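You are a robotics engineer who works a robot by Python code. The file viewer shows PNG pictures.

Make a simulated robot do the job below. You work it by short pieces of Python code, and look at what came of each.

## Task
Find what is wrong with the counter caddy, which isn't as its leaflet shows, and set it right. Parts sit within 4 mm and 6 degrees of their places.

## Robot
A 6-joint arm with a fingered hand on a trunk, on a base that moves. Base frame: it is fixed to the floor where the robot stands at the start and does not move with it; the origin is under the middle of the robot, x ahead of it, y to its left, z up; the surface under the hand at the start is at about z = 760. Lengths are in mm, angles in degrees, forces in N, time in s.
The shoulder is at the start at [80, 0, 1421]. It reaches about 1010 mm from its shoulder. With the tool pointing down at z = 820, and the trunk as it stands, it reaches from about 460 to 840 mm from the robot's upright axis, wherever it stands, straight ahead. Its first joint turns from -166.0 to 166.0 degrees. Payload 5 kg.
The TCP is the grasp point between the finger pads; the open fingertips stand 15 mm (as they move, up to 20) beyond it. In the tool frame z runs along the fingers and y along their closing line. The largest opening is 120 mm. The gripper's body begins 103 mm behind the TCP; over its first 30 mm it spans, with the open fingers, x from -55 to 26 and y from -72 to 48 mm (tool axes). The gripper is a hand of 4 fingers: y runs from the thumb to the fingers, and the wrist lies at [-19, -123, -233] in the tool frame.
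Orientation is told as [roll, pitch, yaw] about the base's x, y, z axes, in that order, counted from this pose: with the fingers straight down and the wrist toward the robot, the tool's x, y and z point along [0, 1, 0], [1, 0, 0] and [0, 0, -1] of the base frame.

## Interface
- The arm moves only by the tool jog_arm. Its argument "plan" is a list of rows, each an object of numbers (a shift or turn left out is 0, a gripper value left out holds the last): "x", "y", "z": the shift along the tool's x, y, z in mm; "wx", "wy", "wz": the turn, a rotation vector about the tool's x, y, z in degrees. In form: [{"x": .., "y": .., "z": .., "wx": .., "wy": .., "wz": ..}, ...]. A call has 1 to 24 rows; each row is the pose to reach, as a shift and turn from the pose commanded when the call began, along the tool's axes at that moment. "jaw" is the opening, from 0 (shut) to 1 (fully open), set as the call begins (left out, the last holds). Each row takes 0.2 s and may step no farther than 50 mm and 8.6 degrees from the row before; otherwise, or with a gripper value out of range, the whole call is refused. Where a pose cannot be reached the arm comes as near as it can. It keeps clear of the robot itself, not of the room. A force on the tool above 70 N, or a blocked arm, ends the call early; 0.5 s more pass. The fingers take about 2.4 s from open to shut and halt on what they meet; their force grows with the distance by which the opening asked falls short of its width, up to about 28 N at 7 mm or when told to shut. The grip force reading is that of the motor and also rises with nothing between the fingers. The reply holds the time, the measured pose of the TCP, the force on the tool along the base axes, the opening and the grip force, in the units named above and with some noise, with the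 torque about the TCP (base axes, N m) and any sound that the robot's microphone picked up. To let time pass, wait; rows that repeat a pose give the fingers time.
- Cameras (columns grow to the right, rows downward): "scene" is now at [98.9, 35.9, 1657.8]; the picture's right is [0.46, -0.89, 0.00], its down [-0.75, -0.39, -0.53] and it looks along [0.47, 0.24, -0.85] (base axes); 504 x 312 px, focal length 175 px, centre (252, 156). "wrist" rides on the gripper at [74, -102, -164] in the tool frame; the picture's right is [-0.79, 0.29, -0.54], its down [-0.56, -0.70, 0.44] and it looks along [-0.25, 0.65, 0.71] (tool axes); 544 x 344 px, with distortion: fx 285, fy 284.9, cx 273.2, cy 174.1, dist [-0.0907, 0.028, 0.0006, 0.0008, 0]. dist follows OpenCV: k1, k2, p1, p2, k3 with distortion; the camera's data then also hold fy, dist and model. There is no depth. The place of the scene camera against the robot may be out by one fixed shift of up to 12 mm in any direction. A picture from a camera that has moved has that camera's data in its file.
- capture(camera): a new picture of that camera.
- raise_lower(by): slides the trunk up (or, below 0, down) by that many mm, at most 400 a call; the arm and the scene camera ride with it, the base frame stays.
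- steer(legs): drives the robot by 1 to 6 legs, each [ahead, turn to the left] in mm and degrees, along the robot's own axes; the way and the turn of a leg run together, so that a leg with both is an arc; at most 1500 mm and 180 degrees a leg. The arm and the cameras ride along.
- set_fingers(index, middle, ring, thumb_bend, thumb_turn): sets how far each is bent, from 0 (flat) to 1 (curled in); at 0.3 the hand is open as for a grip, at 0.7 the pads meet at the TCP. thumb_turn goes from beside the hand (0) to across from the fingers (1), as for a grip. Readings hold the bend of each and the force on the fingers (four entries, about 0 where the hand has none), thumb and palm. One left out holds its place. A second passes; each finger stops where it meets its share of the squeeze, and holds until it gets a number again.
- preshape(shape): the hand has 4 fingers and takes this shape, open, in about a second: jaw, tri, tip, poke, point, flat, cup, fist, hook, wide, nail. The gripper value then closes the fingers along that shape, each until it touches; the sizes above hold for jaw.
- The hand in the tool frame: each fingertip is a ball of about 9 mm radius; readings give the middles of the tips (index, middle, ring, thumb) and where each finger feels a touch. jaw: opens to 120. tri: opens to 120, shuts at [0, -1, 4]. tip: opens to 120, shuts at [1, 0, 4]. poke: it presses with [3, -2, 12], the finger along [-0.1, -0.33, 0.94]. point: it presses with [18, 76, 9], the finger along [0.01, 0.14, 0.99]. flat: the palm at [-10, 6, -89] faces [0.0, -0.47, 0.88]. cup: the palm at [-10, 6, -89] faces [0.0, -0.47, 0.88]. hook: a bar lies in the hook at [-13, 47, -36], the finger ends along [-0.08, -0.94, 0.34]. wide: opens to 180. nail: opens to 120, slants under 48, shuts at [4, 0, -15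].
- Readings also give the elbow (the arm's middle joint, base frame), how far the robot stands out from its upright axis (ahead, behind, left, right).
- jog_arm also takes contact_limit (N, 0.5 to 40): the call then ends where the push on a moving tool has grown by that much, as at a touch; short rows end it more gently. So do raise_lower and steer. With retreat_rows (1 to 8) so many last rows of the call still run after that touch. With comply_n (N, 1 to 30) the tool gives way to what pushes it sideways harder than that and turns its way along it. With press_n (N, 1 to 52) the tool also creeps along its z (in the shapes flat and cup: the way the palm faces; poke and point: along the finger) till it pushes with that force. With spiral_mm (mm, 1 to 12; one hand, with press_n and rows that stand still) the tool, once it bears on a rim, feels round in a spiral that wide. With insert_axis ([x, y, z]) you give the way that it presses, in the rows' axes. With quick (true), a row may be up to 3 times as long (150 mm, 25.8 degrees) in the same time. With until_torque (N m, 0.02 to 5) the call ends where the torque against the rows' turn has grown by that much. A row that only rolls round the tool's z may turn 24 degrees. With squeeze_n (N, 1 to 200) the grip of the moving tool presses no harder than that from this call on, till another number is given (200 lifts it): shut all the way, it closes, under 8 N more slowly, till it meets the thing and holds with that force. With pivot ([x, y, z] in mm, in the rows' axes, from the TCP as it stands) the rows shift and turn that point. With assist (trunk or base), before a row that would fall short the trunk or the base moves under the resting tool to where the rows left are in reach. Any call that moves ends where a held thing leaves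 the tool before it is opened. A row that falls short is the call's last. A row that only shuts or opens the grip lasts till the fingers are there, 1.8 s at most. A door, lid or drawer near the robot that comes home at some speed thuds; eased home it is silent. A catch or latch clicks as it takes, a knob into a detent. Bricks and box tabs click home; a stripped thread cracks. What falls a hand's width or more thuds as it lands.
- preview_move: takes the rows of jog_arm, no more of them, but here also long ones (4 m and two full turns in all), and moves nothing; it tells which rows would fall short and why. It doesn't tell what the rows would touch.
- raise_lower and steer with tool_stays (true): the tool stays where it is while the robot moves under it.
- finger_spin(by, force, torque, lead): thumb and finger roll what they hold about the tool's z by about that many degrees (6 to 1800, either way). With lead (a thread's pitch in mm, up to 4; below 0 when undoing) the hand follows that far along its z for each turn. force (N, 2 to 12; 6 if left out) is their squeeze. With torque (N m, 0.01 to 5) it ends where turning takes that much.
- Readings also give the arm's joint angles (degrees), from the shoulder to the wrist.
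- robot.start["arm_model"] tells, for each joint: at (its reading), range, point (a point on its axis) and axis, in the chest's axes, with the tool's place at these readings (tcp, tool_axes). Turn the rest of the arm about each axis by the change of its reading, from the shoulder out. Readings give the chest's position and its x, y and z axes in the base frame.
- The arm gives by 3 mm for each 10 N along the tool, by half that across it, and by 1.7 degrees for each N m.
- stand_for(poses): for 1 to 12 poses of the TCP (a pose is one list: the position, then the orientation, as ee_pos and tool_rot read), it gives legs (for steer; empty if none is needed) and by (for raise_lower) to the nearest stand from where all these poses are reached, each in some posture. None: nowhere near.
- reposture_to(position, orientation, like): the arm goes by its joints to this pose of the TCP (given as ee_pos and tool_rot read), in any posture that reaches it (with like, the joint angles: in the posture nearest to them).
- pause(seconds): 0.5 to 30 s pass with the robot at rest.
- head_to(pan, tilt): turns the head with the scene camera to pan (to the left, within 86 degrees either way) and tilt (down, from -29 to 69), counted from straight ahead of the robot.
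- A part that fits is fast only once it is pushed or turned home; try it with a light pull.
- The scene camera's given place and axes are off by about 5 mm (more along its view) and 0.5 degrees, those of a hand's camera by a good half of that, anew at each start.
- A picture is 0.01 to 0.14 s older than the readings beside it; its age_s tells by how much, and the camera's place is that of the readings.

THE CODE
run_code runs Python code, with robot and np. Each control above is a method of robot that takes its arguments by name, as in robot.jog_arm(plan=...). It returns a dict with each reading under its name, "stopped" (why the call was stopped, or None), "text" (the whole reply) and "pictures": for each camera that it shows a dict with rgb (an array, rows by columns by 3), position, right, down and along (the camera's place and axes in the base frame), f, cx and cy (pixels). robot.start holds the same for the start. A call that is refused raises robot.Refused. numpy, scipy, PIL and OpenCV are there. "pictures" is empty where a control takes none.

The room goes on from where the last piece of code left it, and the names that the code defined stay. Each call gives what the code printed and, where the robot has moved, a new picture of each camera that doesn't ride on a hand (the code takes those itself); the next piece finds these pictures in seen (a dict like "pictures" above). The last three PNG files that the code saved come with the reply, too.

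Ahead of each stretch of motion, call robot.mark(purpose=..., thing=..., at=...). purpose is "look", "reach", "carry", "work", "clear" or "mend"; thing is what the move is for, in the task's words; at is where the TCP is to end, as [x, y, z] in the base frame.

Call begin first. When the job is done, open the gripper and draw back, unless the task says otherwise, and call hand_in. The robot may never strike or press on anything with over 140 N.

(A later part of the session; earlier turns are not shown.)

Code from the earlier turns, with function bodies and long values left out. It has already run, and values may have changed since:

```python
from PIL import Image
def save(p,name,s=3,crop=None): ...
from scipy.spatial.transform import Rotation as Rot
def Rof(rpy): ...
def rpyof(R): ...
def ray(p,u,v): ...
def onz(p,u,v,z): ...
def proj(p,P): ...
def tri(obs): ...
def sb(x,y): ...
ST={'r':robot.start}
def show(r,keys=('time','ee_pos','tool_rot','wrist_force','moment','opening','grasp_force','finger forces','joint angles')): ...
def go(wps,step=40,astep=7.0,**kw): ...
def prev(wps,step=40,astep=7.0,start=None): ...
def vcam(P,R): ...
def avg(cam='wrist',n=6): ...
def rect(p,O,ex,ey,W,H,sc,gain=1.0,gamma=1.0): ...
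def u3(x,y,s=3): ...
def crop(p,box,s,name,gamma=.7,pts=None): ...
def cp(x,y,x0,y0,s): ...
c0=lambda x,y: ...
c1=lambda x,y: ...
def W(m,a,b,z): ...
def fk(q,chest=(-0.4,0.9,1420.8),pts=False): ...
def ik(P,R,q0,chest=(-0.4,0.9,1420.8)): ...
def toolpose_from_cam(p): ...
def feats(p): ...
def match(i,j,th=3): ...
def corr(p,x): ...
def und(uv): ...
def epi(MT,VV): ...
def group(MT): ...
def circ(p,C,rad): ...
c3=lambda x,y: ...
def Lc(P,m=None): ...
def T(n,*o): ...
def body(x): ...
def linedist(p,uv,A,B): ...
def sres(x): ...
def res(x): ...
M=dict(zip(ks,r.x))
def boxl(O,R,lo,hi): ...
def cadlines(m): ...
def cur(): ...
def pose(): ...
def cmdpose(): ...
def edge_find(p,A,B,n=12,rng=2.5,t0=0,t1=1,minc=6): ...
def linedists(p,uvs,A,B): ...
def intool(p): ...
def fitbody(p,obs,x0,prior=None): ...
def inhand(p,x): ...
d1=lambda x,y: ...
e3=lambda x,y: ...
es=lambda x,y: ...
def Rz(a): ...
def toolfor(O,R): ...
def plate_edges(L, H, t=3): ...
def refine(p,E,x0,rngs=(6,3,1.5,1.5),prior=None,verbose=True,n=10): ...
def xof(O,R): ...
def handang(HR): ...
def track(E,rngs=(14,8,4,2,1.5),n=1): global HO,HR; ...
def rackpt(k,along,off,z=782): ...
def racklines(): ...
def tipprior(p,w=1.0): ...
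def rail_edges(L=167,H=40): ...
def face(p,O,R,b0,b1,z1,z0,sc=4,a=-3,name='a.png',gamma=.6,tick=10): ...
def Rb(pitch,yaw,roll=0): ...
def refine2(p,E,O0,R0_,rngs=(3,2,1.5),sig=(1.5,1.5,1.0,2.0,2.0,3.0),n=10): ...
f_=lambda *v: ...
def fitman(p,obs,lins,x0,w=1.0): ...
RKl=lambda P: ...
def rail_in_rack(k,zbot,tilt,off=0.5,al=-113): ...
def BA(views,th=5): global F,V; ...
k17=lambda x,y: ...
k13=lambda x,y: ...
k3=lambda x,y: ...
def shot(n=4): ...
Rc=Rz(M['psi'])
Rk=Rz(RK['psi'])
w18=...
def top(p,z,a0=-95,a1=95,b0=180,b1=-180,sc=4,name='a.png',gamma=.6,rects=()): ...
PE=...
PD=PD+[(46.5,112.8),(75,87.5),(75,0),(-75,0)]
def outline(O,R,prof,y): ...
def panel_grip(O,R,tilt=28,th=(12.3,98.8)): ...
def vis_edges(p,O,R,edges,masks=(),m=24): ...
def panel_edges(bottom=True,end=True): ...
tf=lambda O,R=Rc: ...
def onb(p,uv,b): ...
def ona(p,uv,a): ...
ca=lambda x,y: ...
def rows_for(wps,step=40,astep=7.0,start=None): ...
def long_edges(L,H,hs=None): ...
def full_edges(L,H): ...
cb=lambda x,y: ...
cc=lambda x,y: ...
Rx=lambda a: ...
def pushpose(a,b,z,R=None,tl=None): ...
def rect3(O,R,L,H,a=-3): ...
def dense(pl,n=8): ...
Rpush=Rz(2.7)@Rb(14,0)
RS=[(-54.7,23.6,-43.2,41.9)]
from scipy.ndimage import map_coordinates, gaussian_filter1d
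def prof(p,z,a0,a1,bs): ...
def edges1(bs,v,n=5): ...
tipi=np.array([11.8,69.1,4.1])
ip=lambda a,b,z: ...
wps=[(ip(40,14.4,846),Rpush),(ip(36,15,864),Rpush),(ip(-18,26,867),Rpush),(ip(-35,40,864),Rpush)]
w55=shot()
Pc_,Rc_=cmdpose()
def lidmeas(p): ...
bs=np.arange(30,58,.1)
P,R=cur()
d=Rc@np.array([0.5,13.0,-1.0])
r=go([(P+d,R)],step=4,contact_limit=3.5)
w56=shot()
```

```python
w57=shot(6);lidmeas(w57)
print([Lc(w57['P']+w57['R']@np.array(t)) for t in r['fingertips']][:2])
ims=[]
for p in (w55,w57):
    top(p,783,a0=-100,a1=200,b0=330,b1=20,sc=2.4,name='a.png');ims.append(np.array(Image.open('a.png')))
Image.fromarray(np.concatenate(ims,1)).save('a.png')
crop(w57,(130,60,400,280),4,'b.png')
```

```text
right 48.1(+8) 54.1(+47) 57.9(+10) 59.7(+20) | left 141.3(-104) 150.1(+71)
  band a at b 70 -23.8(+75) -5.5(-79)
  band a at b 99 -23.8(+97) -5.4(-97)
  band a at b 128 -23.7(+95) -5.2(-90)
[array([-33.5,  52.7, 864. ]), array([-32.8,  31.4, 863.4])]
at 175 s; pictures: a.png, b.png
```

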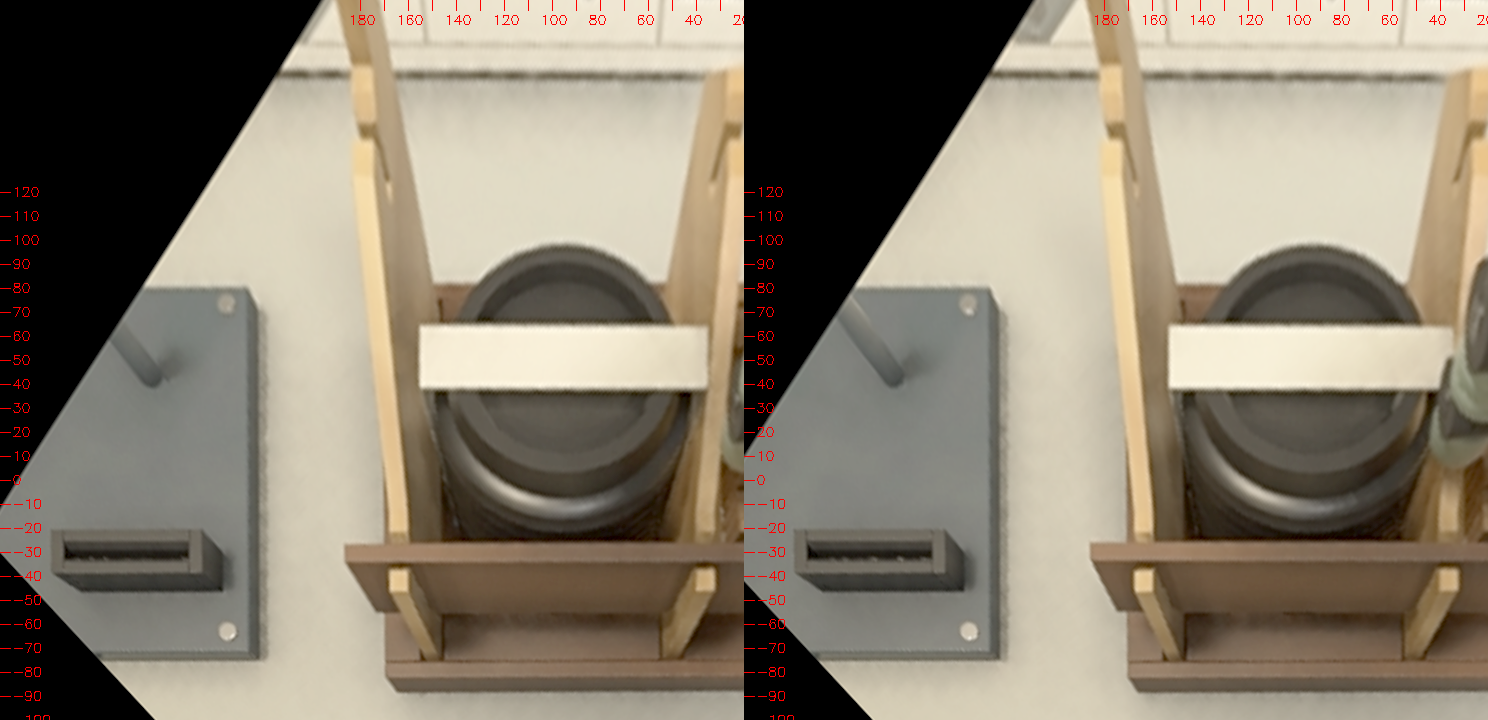

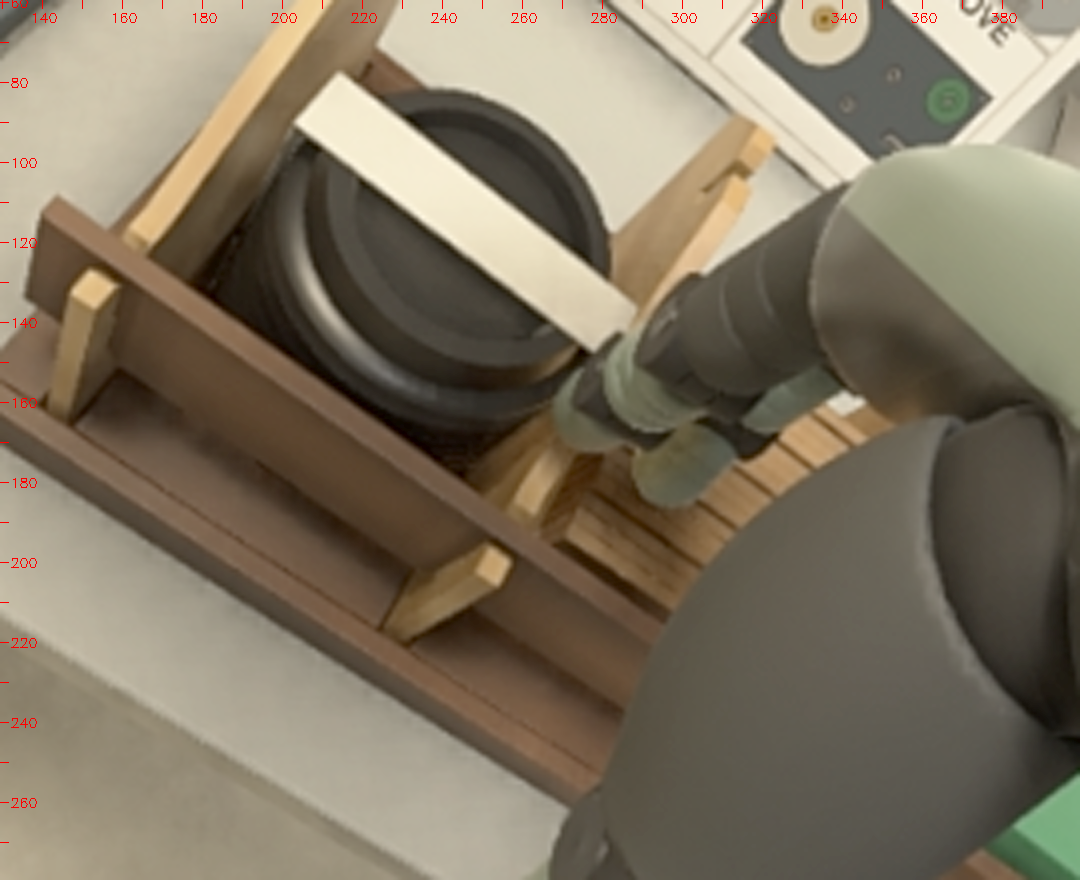

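```python
def leanmeas(p,right=False):
    bs=np.arange(160,182,.1);print(' base left edge',edges1(bs,prof(p,783,-74,-64,bs),2))
    bs=np.arange(140,160,.1);print(' L tab top',edges1(bs,prof(p,842,-73,-69,bs),3),'| foot',edges1(bs,np.mean([np.stack([map_coordinates(p['rgb'][...,c].astype(float),proj(p,np.array([W(M,-75,b,z) for b in bs]))[:,::-1].T,order=1) for c in range(3)],1) for z in (787,789,791,793)],0),3))
    bs=np.arange(40,60,.1);print(' D tab top',edges1(bs,prof(p,842,-73,-69,bs),3),'| foot',edges1(bs,np.mean([np.stack([map_coordinates(p['rgb'][...,c].astype(float),proj(p,np.array([W(M,-75,b,z) for b in bs]))[:,::-1].T,order=1) for c in range(3)],1) for z in (787,789,791,793)],0),3))
    bs=np.arange(160,178,.1);print(' rail end',edges1(bs,prof(p,843.6,-63.5,-60.5,bs),2))
    bs=np.arange(135,165,.1);print(' L top 883',edges1(bs,prof(p,882.8,19,25,bs),3))
    bs=np.arange(38,62,.1);print(' D top 883',edges1(bs,prof(p,882.8,19,25,bs),3))
    bs=np.arange(128,152,.1);print(' band left',edges1(bs,prof(p,864.6,-20,-10,bs),1))
for nm in ['w18','w52','w55','w57']:
    print(nm);leanmeas(globals()[nm])
```

```text
w18
 base left edge 169.4(+56)
 L tab top 141.4(-21) 145.6(+7) 159.0(+23) | foot 142.3(-22) 146.6(-9) 152.7(+25)
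 D tab top 46.0(+76) 52.0(-47) 55.0(-6) | foot 46.1(+32) 53.6(-27) 55.2(+28)
 rail end 167.5(+63)
 L top 883 
 D top 883 46.2(-22) 52.3(-29) 57.3(+41)
 band left 142.0(-40)
w52
 base left edge 170.4(+57)
 L tab top 144.3(+12) 148.0(+84) 154.0(-105) | foot 147.5(+27) 152.8(-17) 154.2(+19)
 D tab top 46.9(+74) 53.0(-42) 55.1(-24) | foot 47.7(+30) 55.0(-16) 56.6(+20)
 rail end 168.6(+64)
 L top 883 145.0(+14) 147.9(+56) 153.8(-27)
 D top 883 53.1(-33) 55.5(+27) 59.8(+11)
 band left 139.2(-115)
w55
 base left edge 169.9(+45)
 L tab top 144.7(+8) 147.5(+78) 153.5(-97) | foot 143.8(-19) 152.3(-21) 154.1(+30)
 D tab top 46.7(+67) 52.8(-42) 55.9(-16) | foot 47.9(+12) 55.0(-10) 56.9(+14)
 rail end 168.0(+58)
 L top 883 137.7(-44) 144.2(-21) 147.9(+46)
 D top 883 46.9(-20) 53.1(-31) 57.1(+27)
 band left 139.2(-102)
w57
 base left edge 170.6(+43)
 L tab top 147.1(+10) 149.8(+77) 155.8(-91) | foot 144.7(-20) 153.5(-23) 154.9(+28)
 D tab top 49.6(+61) 55.7(-37) 59.2(-11) | foot 47.1(-10) 49.2(+16) 57.9(+13)
 rail end 170.0(+63)
 L top 883 142.1(-43) 147.6(-20) 151.1(+47)
 D top 883 43.4(+51) 51.6(-22) 57.6(-32)
 band left 141.3(-104)
at 175 s; pictures: none, as the robot has not moved
```

```python
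P,R=cur()
r=go([(P+Rc@np.array([-2.5,0.3,1.2]),R),(P+Rc@np.array([-2.8,2.8,1.2]),R)],step=4)
w58=shot(6)
print(r['finger forces'],r.get('touch'))
print([Lc(w58['P']+w58['R']@np.array(t)) for t in r['fingertips']][:2])
leanmeas(w58);lidmeas(w58)
crop(w58,(130,60,400,280),4,'b.png')
```

```text
stopped: None | time=175.8 ee_pos=[410.3, 509.8, 880.8] tool_rot=[0.0, 10.6, 4.5] wrist_force=[0.5, -0.9, 0.8] moment=[0.01, 0.03, 0.01] opening=114.2 grasp_force=0.0 finger forces=[0.0, 0.1, 0.0, 0.0, 0.1, 0.0] joint angles=[-62.3, 25.5, 0.0, 81.5, -22.2, -92.0, 54.1]
[0.0, 0.1, 0.0, 0.0, 0.1, 0.0] None
[array([-34.9,  53. , 865.2]), array([-36.2,  31.9, 864.9])]
 base left edge 169.3(+41)
 L tab top 144.5(+7) 146.5(+75) 152.6(-87) | foot 146.0(+23) 151.9(-28) 153.6(+31)
 D tab top 45.1(+66) 51.1(-36) 55.1(-12) | foot 46.2(+15) 53.9(-7) 55.9(+9)
 rail end 167.0(+52)
 L top 883 139.5(-43) 143.8(-18) 146.5(+46)
 D top 883 44.1(+44) 51.5(-34) 56.7(+26)
 band left 139.7(-97)
right 49.3(+7) 53.6(+24) 56.1(+15) 57.9(-18) 60.2(+36) | left 139.7(-97) 146.2(+71) 151.5(-27)
  band a at b 70 -23.7(+71) -5.2(-81)
  band a at b 99 -23.8(+95) -5.0(-91)
  band a at b 128 -23.5(+95) -4.9(-91)
at 180 s; pictures: scene, b.png
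```

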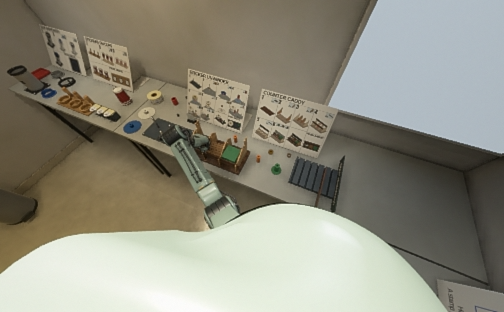

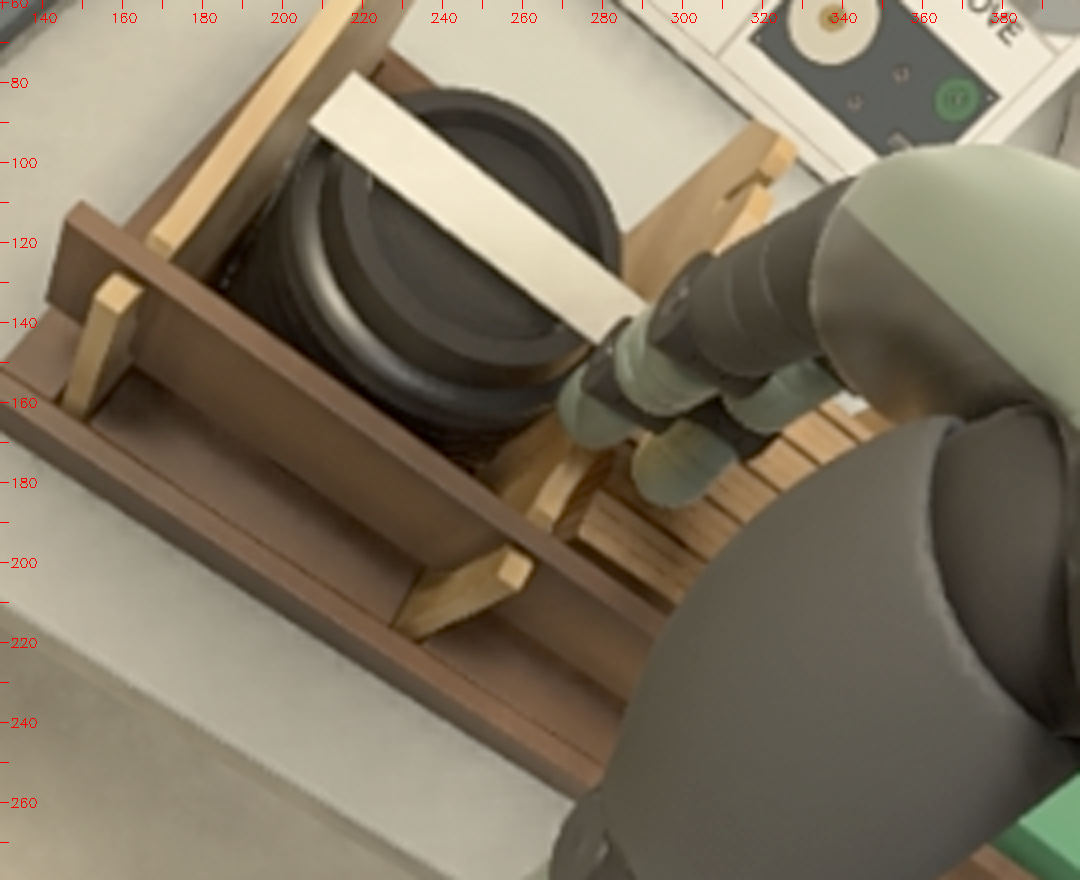

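```python
P,R=cur()
Rg=Rof([0,-3,-86.2])
Og=rackpt(5,-110,.8,802.5)
robot.mark(purpose='reach',thing='back rail',at=[float(v) for v in Og-[0,0,10]])
wps=[(P+[-3,-6,24],R,25),((425,430,928),Rb(8,0)),((462,300,930),Rb(1,-6)),((488,160,925),Rb(-3,-20)),((508,45,905),Rb(-4,-46)),((516,-50,872),Rb(-3,-76)),(Og+[0,0,36],Rg)]
print(len(rows_for(wps,47,8.2)))
pr=prev(wps,47,8.2)
if 'every row is in reach' in pr['text']:
    r=go(wps,47,8.2,jaw=0.22)
    w59=shot();crop(w59,(0,0,544,344),2,'a.png')
    print(w59['P'],rpyof(w59['R']),r['fingertips'])
```

```text
20
every row is in reach
fingertips at the last pose, as now bent (base frame): [[541.0, -197.0, 839.0], [519.0, -199.0, 838.0], [489.0, -117.0, 901.0], [515.0, -61.0, 826.0]]
stopped: None | time=188.7 ee_pos=[523.5, -129.8, 834.1] tool_rot=[-0.6, -6.3, -83.7] wrist_force=[0.0, 0.1, 0.7] moment=[-0.04, -0.02, 0.02] opening=26.4 grasp_force=0.1 finger forces=[0.1, 0.0, 0.1, 0.0, 0.0, 0.0] joint angles=[-2.0, 4.6, 0.0, 97.7, -43.5, -96.7, 78.1]
[ 524.1 -128.8  835.3] [ -0.1  -3.  -86. ] [[11.8, 22.2, 4.8], [-11.4, 22.1, 5.1], [-32.8, -7.5, -64.7], [-0.1, -22.3, 2.9]]
at 189 s; pictures: scene, a.png
```

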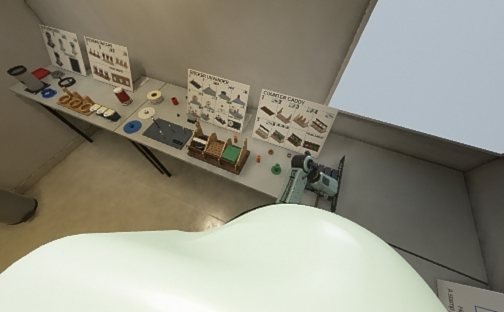

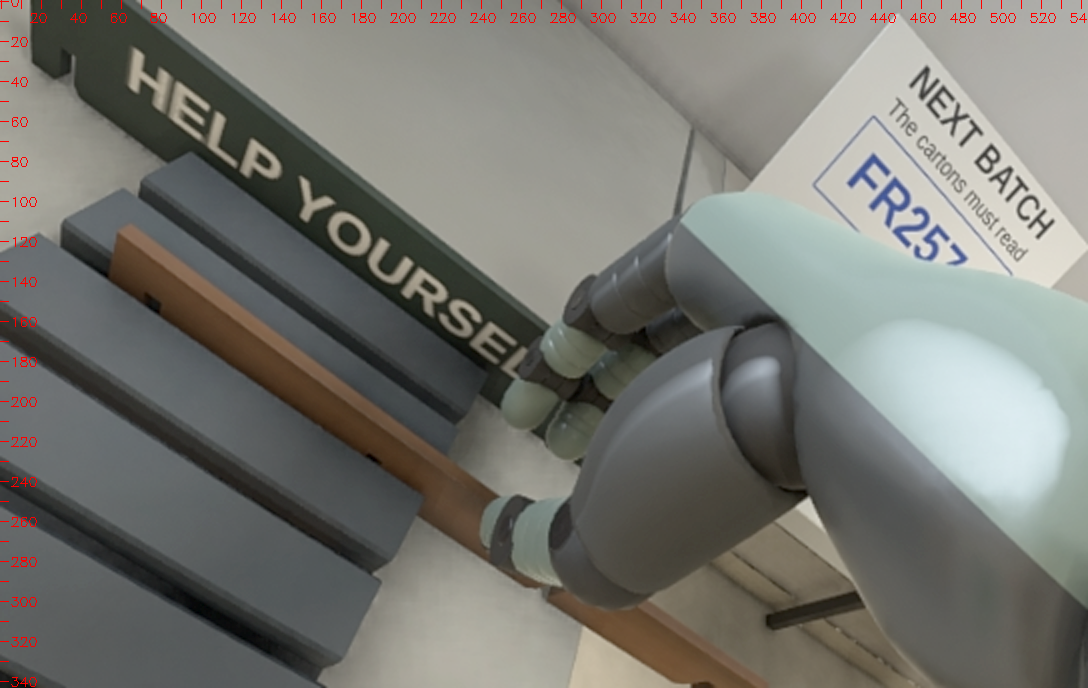

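```python
for nm in ['w18','w27','w44','w47','w48','w49','w50','w51','w52','w53','w59']:
    p=globals()[nm];print(nm,p['r']['tool_rot'],rpyof(p['R']),np.array(p['r']['ee_pos'])-p['P'])
O0=rackpt(5,-113,.8,802.5);R0=Rk@Rz(-90)@Rx(2)
Eg=vis_edges(w59,O0,R0,[((3,168,0),(3,0,0)),((3,0,0),(3,-168,0)),((-3,168,0),(-3,0,0)),((-3,0,0),(-3,-168,0)),((-3,168,0),(-3,168,-18)),((3,168,0),(-3,168,0)),((-3,10,-39.6),(-3,-40,-39.6)),((-3,-60,-39.6),(-3,-140,-39.6))])
Ob,Rb_=refine2(w59,Eg,O0,R0,rngs=(5,3,2,1.5),sig=(3,3,2,2,3,2))
print(RKl(Ob) if callable(RKl) else '',Rot.from_matrix((Rk@Rz(-90)).T@Rb_).as_rotvec(degrees=True))
crop(w59,(30,100,400,344),3,'a.png',pts=[(dense(rect3(Ob,Rb_,168,39.6)),(0,255,255)),(dense(rect3(Ob,Rb_,168,0,3)),(255,255,0))])
```

```text
w18 [-0.1, 7.6, 3.4] [-0.  10.7  1.2] [ 0.1 -0.5 -1.5]
w27 [0.3, -3.5, -86.7] [  0.7  -0.3 -88.8] [-0.8 -0.1 -0.5]
w44 [-29.4, -4.6, 96.9] [-28.8  -2.9  93.6] [ 0.   0.6 -0.6]
w47 [2.3, -3.1, -86.6] [  2.7   0.2 -88.5] [ 0.6 -0.  -0.6]
w48 [2.4, -3.1, -86.5] [  2.8   0.3 -88.6] [ 0.9 -0.2 -0.3]
w49 [-0.3, -2.3, 2.9] [0.1 0.9 0.9] [ 1.3 -0.4 -1.6]
w50 [-0.1, -3.0, 2.6] [0.3 0.2 0.6] [-1.3  1.  -1. ]
w51 [-0.6, -3.2, 2.2] [-0.1  0.   0. ] [ 0.7  0.4 -1.2]
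w52 [-0.7, -3.2, 2.2] [0. 0. 0.] [ 0.5 -1.  -1. ]
w53 [-0.2, 10.8, 5.9] [-0.3 14.1  3.7] [ 1.2 -0.2 -1.7]
w59 [-0.6, -6.3, -83.7] [ -0.1  -3.  -86. ] [-0.6 -1.  -1.2]
edges [10, 9, 9, 9, 10, 10, 10, 10] med 0.05 max 0.3 delta [-1.8  0.7 -1.3  0.5 -0.3 -0.1] pose [ 518.9 -128.3  801.2    2.5   -0.3  -86.3]
[-112.2   78.8  801.2] [ 2.5 -0.3 -0.1]
at 189 s; pictures: a.png
```

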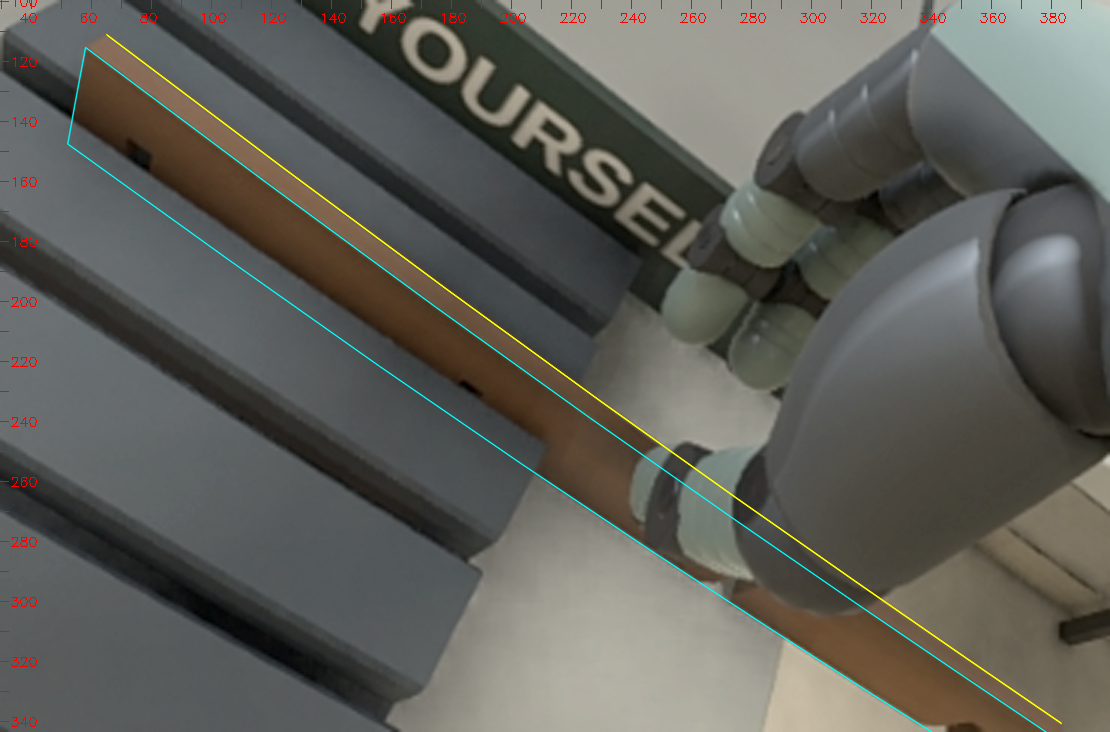

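```python
Rg=Rof([2.5,0,-88.5])
Pg=Ob+Rb_@[0,2,-10.5]
print(Pg)
r=go([(Pg+[0,0,16],Rg),(Pg,Rg)],step=12,contact_limit=6)
P,R=cur();print(P,rpyof(R),Rb_.T@(P-Ob),cmdpose()[0])
w60=shot();crop(w60,(130,100,400,344),4,'a.png')
```

```text
[ 521.3 -128.2  790.8]
Traceback (most recent call last):
  File "code110", line 4, in <module>
    r=go([(Pg+[0,0,16],Rg),(Pg,Rg)],step=12,contact_limit=6)
  File "code3", line 28, in go
    r=robot.jog_arm(plan=rows,**kw); ST['r']=r; show(r); return r
Refused: the rows must be a list of 1 to 24 entries
at 189 s; pictures: none, as the robot has not moved
```

```python
import types
used={}
for k,f in list(globals().items()):
    if isinstance(f,types.FunctionType) and f.__globals__ is globals():
        import dis
        def names(co):
            s={i.argval for i in dis.get_instructions(co) if i.opname=='LOAD_GLOBAL'}
            for c in co.co_consts:
                if isinstance(c,types.CodeType): s|=names(c)
            return s
        for n in names(f.__code__):
            if n in globals() and not isinstance(globals()[n],(types.FunctionType,types.ModuleType,type)): used.setdefault(n,[]).append(k)
print(used)
```

```text
{'R0': ['Rof', 'rpyof', 'f', 'handang'], 'robot': ['cur', 'go', 'prev', 'avg', 'cmdpose'], 'ST': ['go', 'shot', 'cmdpose', 'track'], 'camR': ['vcam', 'toolpose_from_cam'], 'w0': ['vcam', 'und'], 'camT': ['vcam', 'toolpose_from_cam'], 'OB3': ['res'], 'ks': ['res'], 'AM': ['fk'], 'lo': ['ik'], 'hi': ['ik'], 'idx': ['ik'], 'sift': ['feats'], 'F': ['match'], 'V': ['match', 'BA'], 'K': ['und'], 'M': ['Lc', 'groovelines', 'pushpose', 'prof', 'lidmeas', 'leanmeas'], 'SL': ['sres'], 'SO': ['sres'], 'XC': ['shot'], 'XC2': ['shot'], 'HO': ['toolfor', 'track'], 'HR': ['toolfor', 'track'], 'RK': ['rackpt', 'RKl'], 'Oc':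 ['top', 'groovelines', 'onb', 'ona'], 'Rc': ['top', 'groovelines', 'onb', 'ona'], 'HANDPOLY': ['vis_edges'], 'Rpush': ['pushpose', 'ip'], 'tipl': ['pushpose'], 'tipi': ['ip']}
at 189 s; pictures: none, as the robot has not moved
```

```python
R0=np.array([[0,1,0],[1,0,0],[0,0,-1.]])
P,R=cur();print(rpyof(R),ST['r']['tool_rot'])
Rg=Rof([2.4,-3.0,-86.5])
Pg=Ob+Rb_@[0,2,-10.5]
print(Pg,len(rows_for([(Pg+[0,0,16],Rg),(Pg,Rg)],12)))
r=go([(Pg+[0,0,16],Rg),(Pg,Rg)],step=12,contact_limit=6)
P,R=cur();print(P,rpyof(R),Rb_.T@(P-Ob),cmdpose()[0])
w60=shot();crop(w60,(130,100,400,344),4,'a.png',pts=[(dense(rect3(Ob,Rb_,168,39.6)),(0,255,255))])
```

```text
[ -0.6  -6.2 -83.8] [-0.6, -6.3, -83.7]
[ 521.3 -128.2  790.8] 5
stopped: None | time=191.0 ee_pos=[520.0, -129.1, 790.5] tool_rot=[2.1, -2.9, -86.6] wrist_force=[-0.1, -0.4, 0.9] moment=[0.01, -0.03, -0.01] opening=26.4 grasp_force=0.0 finger forces=[0.0, 0.0, 0.1, 0.0, 0.0, 0.1] joint angles=[-0.5, 3.2, 0.0, 93.4, -39.7, -91.4, 84.9]
[ 522.1 -129.   791.5] [  2.3  -2.8 -86.5] [ 0.8  2.8 -9.8] [ 519.2 -128.5  791.5]
at 191 s; pictures: scene, a.png
```

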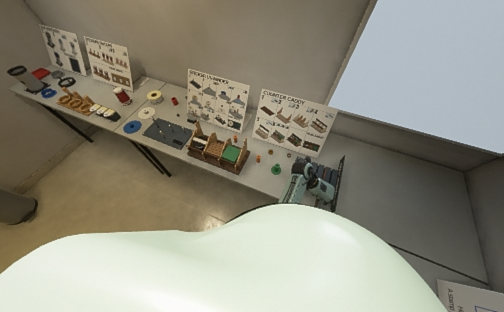

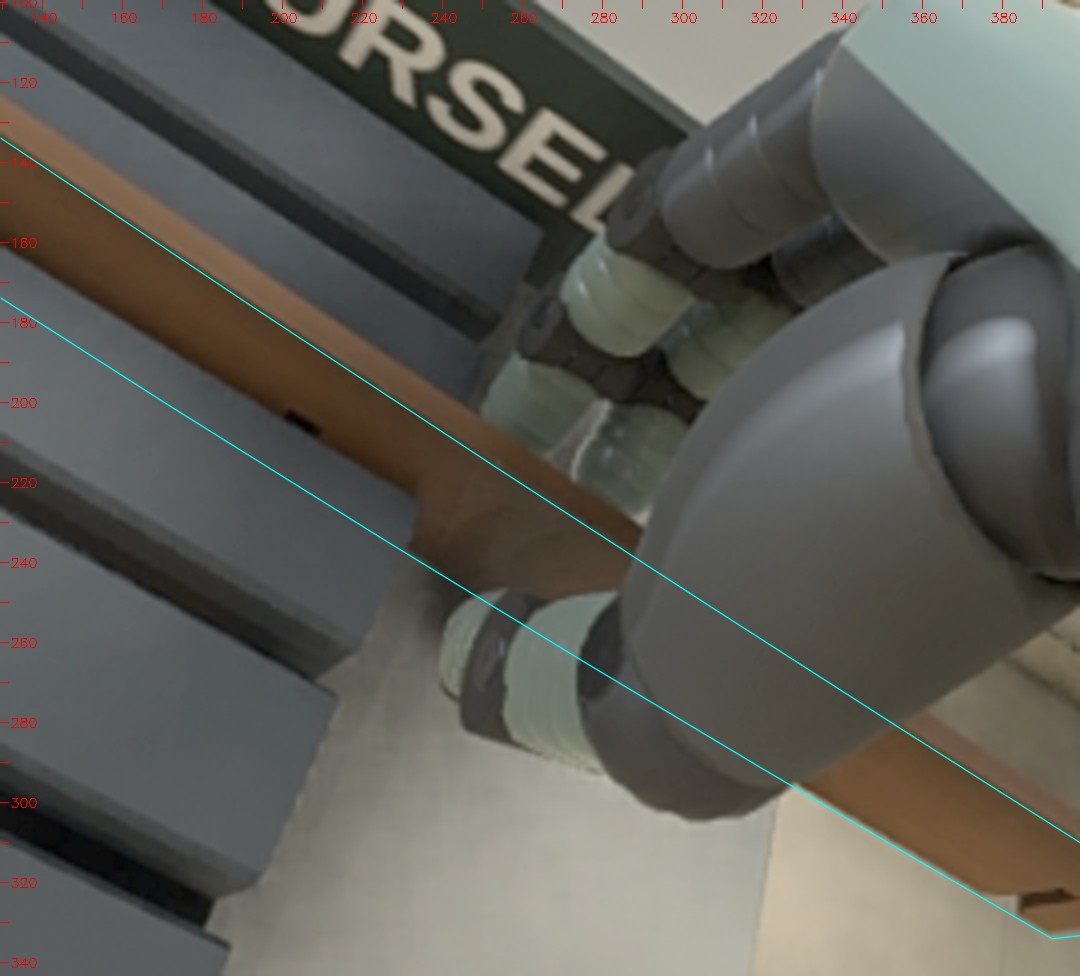

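```python
r=robot.jog_arm(plan=[{'x':0}],jaw=0,squeeze_n=12);ST['r']=r;show(r);print(r['fingertips'],r.get('touch'))
if r['grasp_force']>8:
    robot.mark(purpose='carry',thing='back rail',at=[float(v) for v in W(M,33,3,873)])
    P,R=cur()
    r=go([(P+[0,0,12],R),(P+[0,0,45],Rof([0,-3,-86.5]))],step=12,astep=2)
    print(r['fingertips'],r.get('touch'))
w61=shot()
HO,HR=inhand(w60,xof(Ob,Rb_))
Oe,Re=w61['P']+w61['R']@HO,w61['R']@HR
crop(w61,(0,0,544,344),2,'a.png',pts=[(dense(rect3(Oe,Re,168,39.6)),(0,255,255))])
```

```text
stopped: None | time=192.7 ee_pos=[520.4, -129.0, 792.7] tool_rot=[2.4, -2.9, -86.6] wrist_force=[-0.1, -2.2, 0.6] moment=[-0.02, -0.04, -0.06] opening=0.0 grasp_force=12.1 finger forces=[8.6, 4.8, 0.0, 0.0, 11.3, 0.0] joint angles=[-0.5, 3.2, 0.0, 93.4, -39.8, -91.4, 84.9]
[[11.9, 9.1, 6.0], [-11.0, 9.5, 3.6], [-33.1, -7.6, -70.8], [0.3, -11.6, 4.2]] [[11.6, 2.0, 6.6], [-11.0, 2.6, 3.5], None, [-0.3, -3.6, 4.0]]
stopped: None | time=193.9 ee_pos=[518.2, -127.8, 837.3] tool_rot=[0.2, -3.0, -86.5] wrist_force=[0.3, 0.6, -1.0] moment=[-0.01, 0.01, -0.02] opening=0.0 grasp_force=12.6 finger forces=[6.5, 5.4, 0.0, 0.1, 12.0, 0.0] joint angles=[-0.8, 4.7, 0.0, 99.4, -40.6, -98.9, 78.9]
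[[12.5, 8.2, 6.0], [-11.1, 10.4, 3.9], [-33.5, -4.8, -77.3], [0.3, -11.6, 4.2]] [[11.2, 0.8, 4.9], [-11.4, 2.8, 3.3], None, [0.1, -4.0, 4.2]]
at 194 s; pictures: scene, a.png
```

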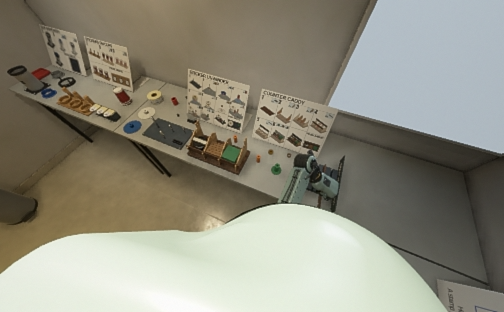

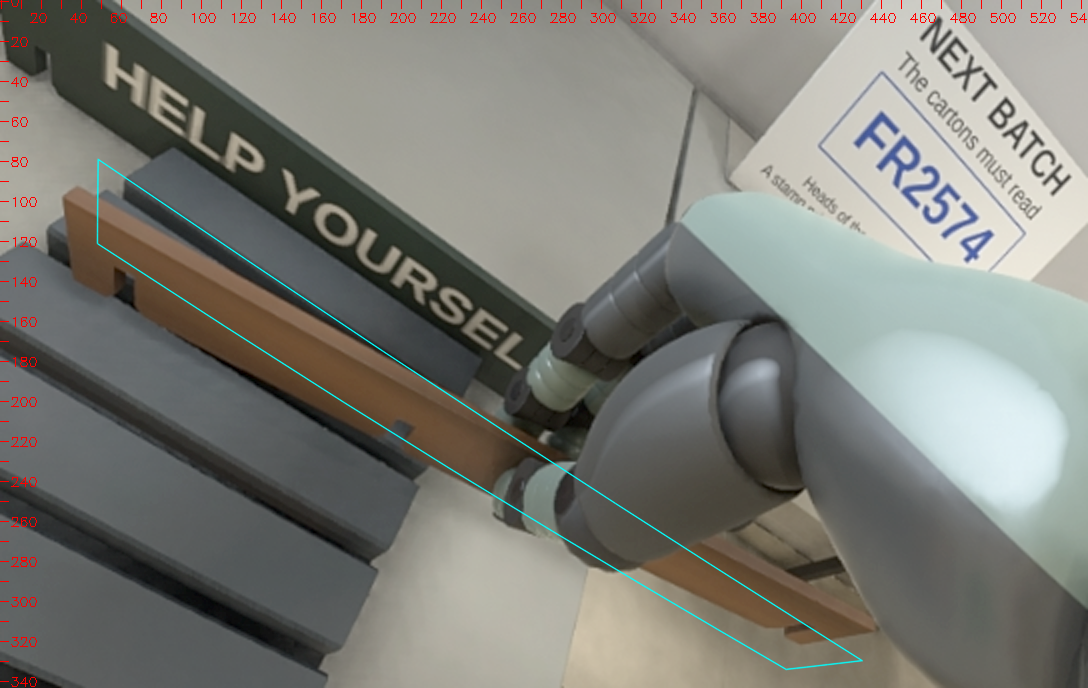

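```python
x=fitbody(w61,[((31.5,98),(-3,168,0)),((39,93),(3,168,0)),((36.5,140),(-3,168,-39.6)),((437,315),(-3,-168,0)),((402,321.5),(-3,-168,-39.6))],xof(Oe,Re@Rz(5)),prior=lambda O,R:(R.T@(O-Oe))*[.5,.1,.3])
O1,R1=body(x)
O1,R1=refine2(w61,vis_edges(w61,O1,R1,full_edges(168,39.6)),O1,R1,sig=(2,2,2,2,3,2))
HO,HR=inhand(w61,xof(O1,R1));print(HO,handang(HR))
crop(w61,(0,60,460,344),2,'a.png',pts=[(dense(rect3(O1,R1,168,39.6)),(0,255,255))])
Pt_,Rt_=tf(W(M,32.8,0,883));print(Pt_,Lc(Pt_),rpyof(Rt_))
```

```text
fit [ 519.8 -127.5  848.1   -2.7   -0.1  -82.6] res [-0.3  0.3  0.3 -0.3  0.1 -0.   0.9 -0.2 -1.2  0.2  0.   0.2  0.1]
edges [9, 7, 10, 9, 9, 10, 10, 9] med 0.09 max 1.2 delta [-0.4 -0.  -0.1  0.2 -0.4  0. ] pose [ 519.8 -127.1  848.    -2.5   -0.5  -82.6]
[ -1.   -0.8 -10. ] [-2.5  2.5  3.8]
[550.  478.1 873.1] [ 34.1   1.4 873.1] [ 2.7 -2.4 -0.3]
at 194 s; pictures: a.png
```

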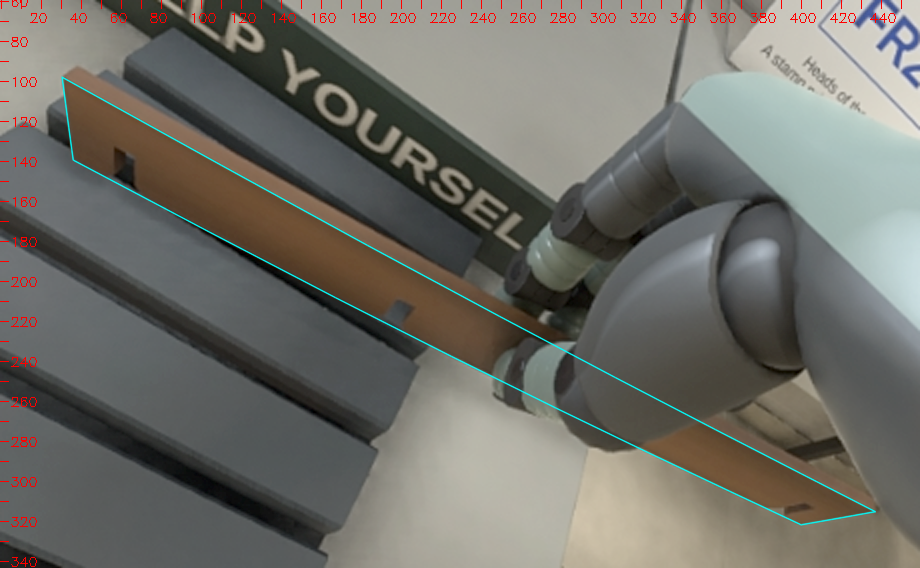

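```python
Pf,Rf_=tf(W(M,31.5,0,933))
def Rr_(pit,yaw): return Rb(pit,0)@R0.T@Rz(yaw)@Rz(-3.65)@Rf_   # rail's own yaw, whole hand leaned about base y
wps=[((514,-60,872),Rr_(-3,-76)),((508,45,912),Rr_(-3,-40)),((500,160,940),Rr_(-1,-12)),((510,300,948),Rr_(0,3.65)),((528,420,945),Rf_),(Pf+[-6,-8,10],Rf_,25),(Pf,Rf_,15)]
print(len(rows_for(wps,38,7)))
pr=prev(wps,38,7)
if 'every row is in reach' in pr['text']:
    r=go(wps,38,7)
    print(r['fingertips'],r.get('touch'))
    w62=shot()
    Oe,Re=w62['P']+w62['R']@HO,w62['R']@HR
    O1,R1=refine2(w62,vis_edges(w62,Oe,Re,full_edges(168,39.6)),Oe,Re,rngs=(4,3,2,1.5),sig=(2,2,2,2,3,2))
    print(Lc(O1),Rot.from_matrix(Rc.T@R1).as_rotvec(degrees=True))
    crop(w62,(0,0,544,344),2,'a.png',pts=[(dense(rect3(O1,R1,168,39.6)),(0,255,255))])
```

```text
26
Traceback (most recent call last):
  File "code115", line 5, in <module>
    pr=prev(wps,38,7)
  File "code3", line 30, in prev
    r=robot.preview_move(plan=rows_for(wps,step,astep,start)); print(r['text']); return r
Refused: the rows must be a list of 1 to 24 entries
at 194 s; pictures: none, as the robot has not moved
```

```python
print(len(rows_for(wps,44,7.4)))
pr=prev(wps,44,7.4)
if 'every row is in reach' in pr['text']:
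    r=go(wps,44,7.4)
    print(r['fingertips'],r.get('touch'))
    w62=shot()
    Oe,Re=w62['P']+w62['R']@HO,w62['R']@HR
    O1,R1=refine2(w62,vis_edges(w62,Oe,Re,full_edges(168,39.6)),Oe,Re,rngs=(4,3,2,1.5),sig=(2,2,2,2,3,2))
    print(Lc(O1),Rot.from_matrix(Rc.T@R1).as_rotvec(degrees=True))
    crop(w62,(0,0,544,344),2,'a.png',pts=[(dense(rect3(O1,R1,168,39.6)),(0,255,255))])
```

```text
22
every row is in reach
fingertips at the last pose, as now bent (base frame): [[556.0, 490.0, 916.0], [558.0, 467.0, 917.0], [540.0, 440.0, 997.0], [537.0, 478.0, 917.0]]
stopped: None | time=198.8 ee_pos=[547.8, 478.4, 921.3] tool_rot=[2.6, -1.9, -0.3] wrist_force=[0.1, 0.3, -0.8] moment=[0.02, -0.02, 0.02] opening=1.3 grasp_force=11.4 finger forces=[6.9, 4.4, 0.0, 0.0, 11.3, 0.1] joint angles=[-53.0, 28.2, 0.0, 79.9, -29.2, -81.8, 51.4]
[[11.1, 7.9, 5.7], [-11.2, 9.0, 6.0], [-33.5, -4.8, -77.3], [1.4, -10.8, 2.9]] [[10.9, 1.9, 6.0], [-10.9, 2.7, 3.4], None, [1.2, -3.9, 3.5]]
edges [4, 3, 2, 7, 7, 2, 0, 7] med 0.58 max 1.4 delta [ 1.7 -0.5  0.3 -0.  -0.5 -0.3] pose [549.1 475.6 932.8  -0.1  -0.1   3.4]
[ 33.   -1.  932.8] [-0.1 -0.1 -0.2]
at 199 s; pictures: scene, a.png
```

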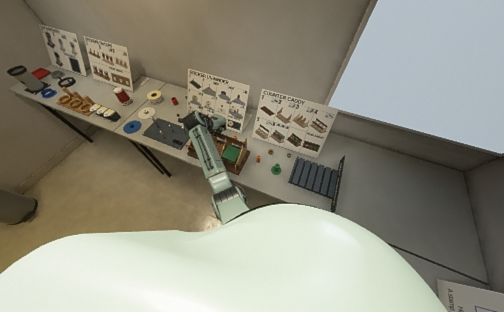

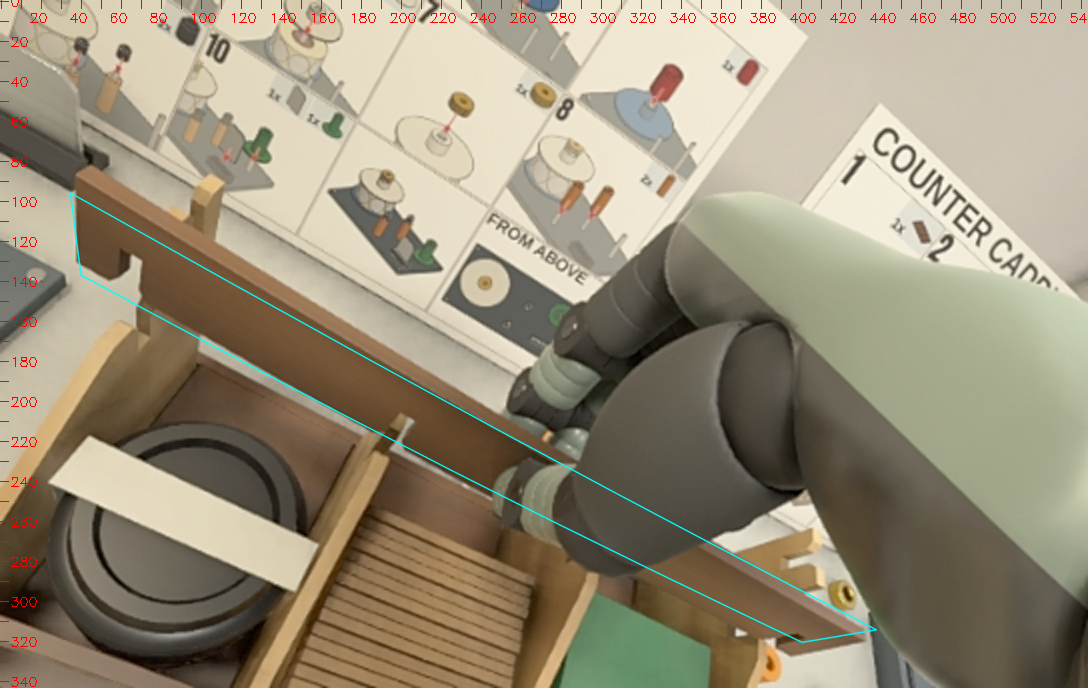

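```python
x=fitbody(w62,[((36.5,88.5),(-3,168,0)),((43.5,82.5),(3,168,0)),((37.5,129.5),(-3,168,-39.6)),((432,316.5),(-3,-168,0)),((397,327),(-3,-168,-39.6))],xof(Oe,Re),prior=lambda O,R:(R.T@(O-Oe))*[.5,.1,.3])
O1,R1=body(x)
O1,R1=refine2(w62,vis_edges(w62,O1,R1,full_edges(168,39.6)),O1,R1,sig=(2,2,2,2,3,2))
print(Lc(O1),Rot.from_matrix(Rc.T@R1).as_rotvec(degrees=True))
HO,HR=inhand(w62,xof(O1,R1));print(HO,handang(HR))
def panl(b,PP,side): return np.array([W(M,a,b+side,770+z) for a,z in PP])
ln=[(dense(rect3(O1,R1,168,39.6)),(0,255,255)),(dense(panl(149.6,PE,-3),3),(255,0,255)),(dense(panl(49.8,PD,3),3),(255,0,255)),(dense(panl(-149.6,PE,3),3),(255,0,255)),(dense(panl(-49.8,PD,3),3),(255,0,255))]
crop(w62,(0,70,230,270),5,'a.png',pts=ln)
crop(w62,(310,240,460,344),7,'b.png',pts=ln)
```

```text
fit [550.3 480.6 930.8  -0.1   4.    1.6] res [-0.6 -1.3  0.5  0.2  0.1  1.4  0.9  0.8 -1.  -0.7  1.6  0.4 -0.4]
edges [10, 9, 10, 9, 10, 10, 5, 10] med 0.08 max 0.7 delta [-1.8 -3.   0.5  1.2 -0.8  0.3] pose [548.6 477.5 931.5   1.2   3.2   1.9]
[ 32.7   0.9 931.5] [ 1.2  3.2 -1.8]
[ 0.5  0.4 -8.9] [-1.4  5.2  1.9]
at 199 s; pictures: a.png, b.png
```

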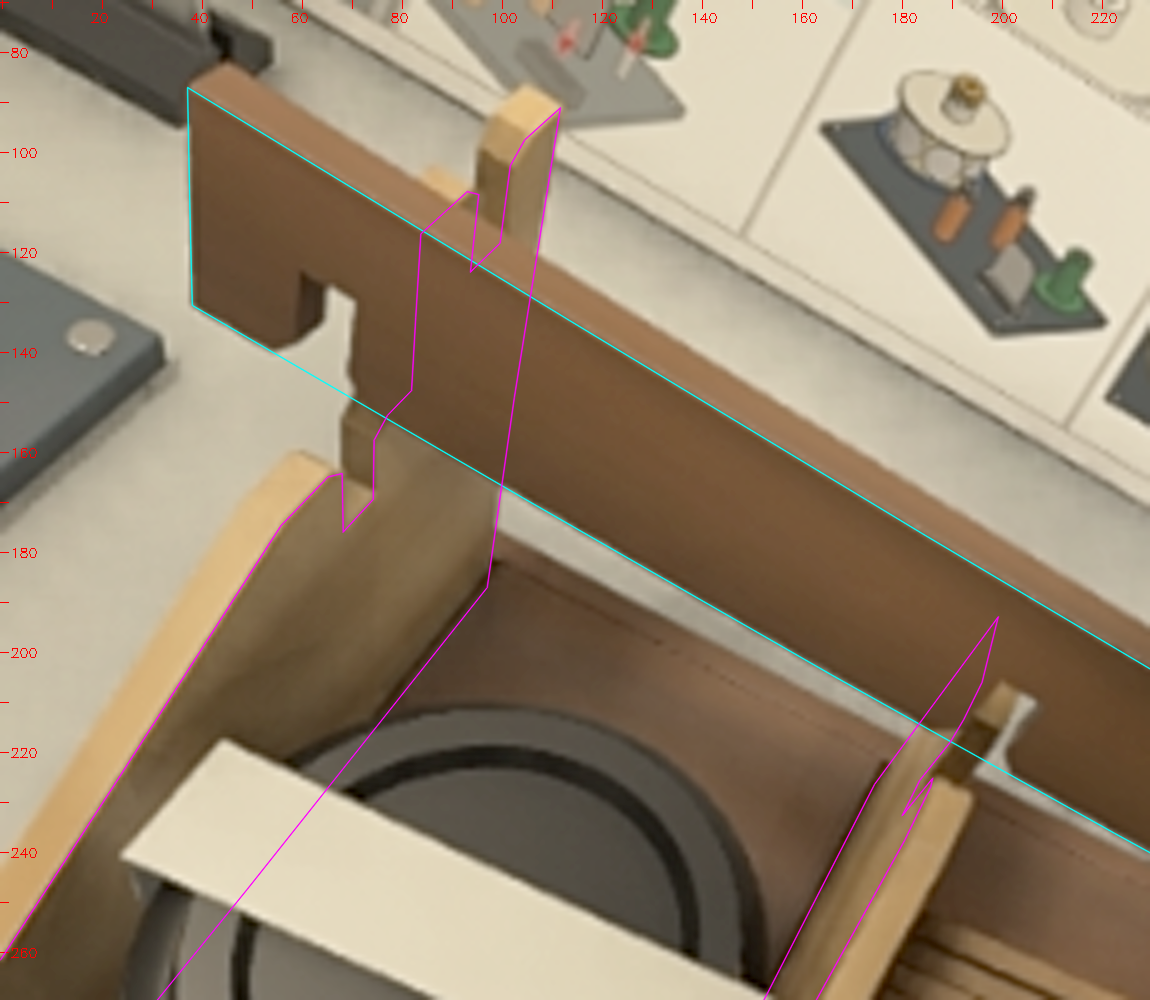

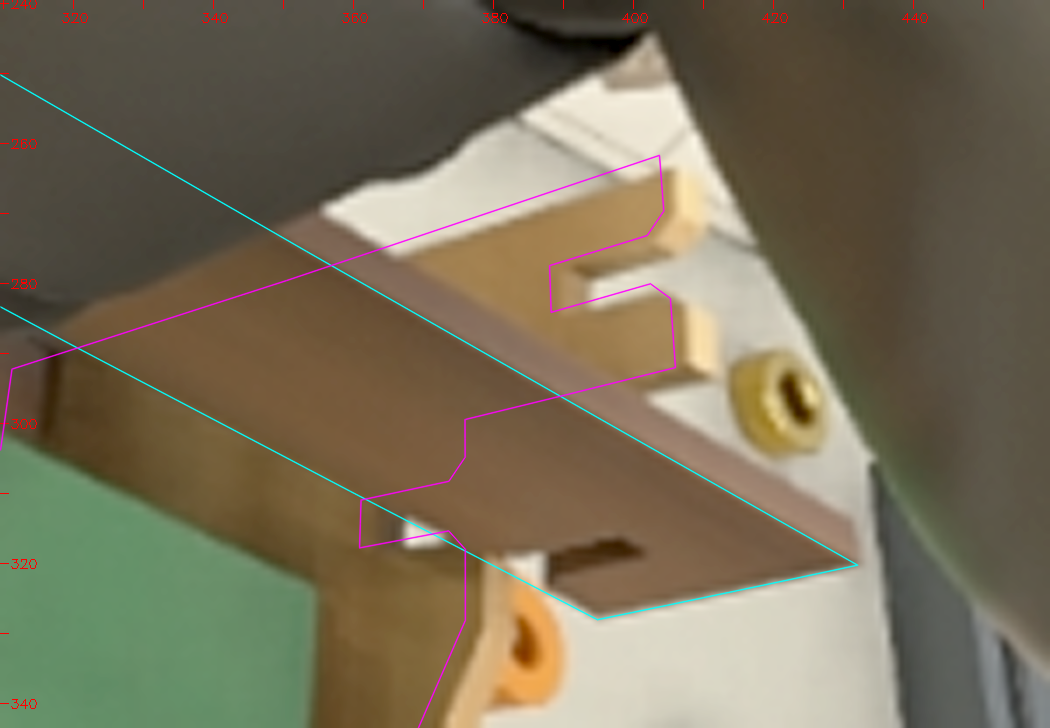

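```python
def fitpanel(p,b,side,segs,masks=()):
    O_=W(M,0,b,770)
    E=[(np.array([a0,side*s0,z0]),np.array([a1,side*s1,z1]),.15,.85) for (a0,s0,z0),(a1,s1,z1) in segs]
    O,R=refine2(p,E,O_,Rc,rngs=(3.5,2.5,1.5),sig=(2,1.5,1.0,1.0,.3,.7))
    print('  slot top at',Lc(O+R@[32.75,0,112.8]),'post slot',Lc(O+R@[60.3,0,148.8]));return O,R
OR_,RR_=fitpanel(w62,-149.6,3,[((75,1,148.8),(75,1,118)),((44.5,1,148.8),(44.5,1,140)),((44.5,-1,148.8),(54,-1,148.8)),((66.6,-1,148.8),(75,-1,148.8)),((63.8,1,130),(63.8,1,145)),((56.8,1,130),(56.8,1,145)),((26,-1,112.8),(17,-1,112.8)),((17,-1,112.8),(-2,-1,101)),((17,1,112.8),(-2,1,101)),((75,1,16),(75,1,45))])
OL_,RL_=fitpanel(w62,149.6,-3,[((75,1,148.8),(75,1,128)),((75,1,16),(75,1,45)),((66.6,-1,148.8),(75,-1,148.8)),((63.8,-1,135),(63.8,-1,145)),((26,-1,112.8),(17,-1,112.8)),((17,-1,112.8),(-20,-1,89.6)),((17,1,112.8),(-20,1,89.6)),((36.2,-1,94),(36.2,-1,104))])
crop(w62,(310,240,460,344),7,'b.png',pts=[(outline(OR_,RR_,PE,3),(255,0,255))])
top(w62,845,a0=-75,a1=45,b0=70,b1=-90,sc=6,name='a.png',rects=[(-55.3,24.7,-42.5,42.5)])
for (a0,a1) in [(-25,-15),(8,16)]:
    bs=np.arange(30,58,.1);print(edges1(bs,prof(w62,845,a0,a1,bs)),end=' | ');bs=np.arange(-60,-34,.1);print(edges1(bs,prof(w62,845,a0,a1,bs)))
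for b in (168,49.8,-49.8,-168): print(b,Lc(O1+R1@[0,b,-39.6]))
```

```text
edges [10, 7, 7, 7, 2, 9, 10, 4, 0, 5] med 0.32 max 1.5 delta [-2.   1.6 -2.   0.5 -0.2  0.4] pose [523.5 326.7 768.    0.5  -0.2   4. ]
  slot top at [  30.5 -148.9  880.9] post slot [  57.9 -149.   917. ]
edges [9, 10, 10, 10, 10, 10, 10, 10] med 0.12 max 0.7 delta [ 1.2  0.9 -0.4  0.3  0.2 -0. ] pose [507.7 624.8 769.6   0.3   0.2   3.6]
  slot top at [ 34.3 149.8 882.3] post slot [ 62.  149.6 918.2]
40.3(-33) 44.2(+67) 50.7(-56) 52.4(+48) 55.5(-12) | -58.8(+23) -56.9(-20) -54.6(+9) -44.6(+20) -42.1(+12)
33.2(-8) 42.3(+63) 49.2(-30) 52.5(-9) 57.1(-22) | -44.5(+22)
168 [ 35.8 169.7 895.4]
49.8 [ 32.1  51.6 893. ]
-49.8 [ 29.  -47.9 890.9]
-168 [  25.2 -166.1  888.5]
at 199 s; pictures: b.png, a.png
```

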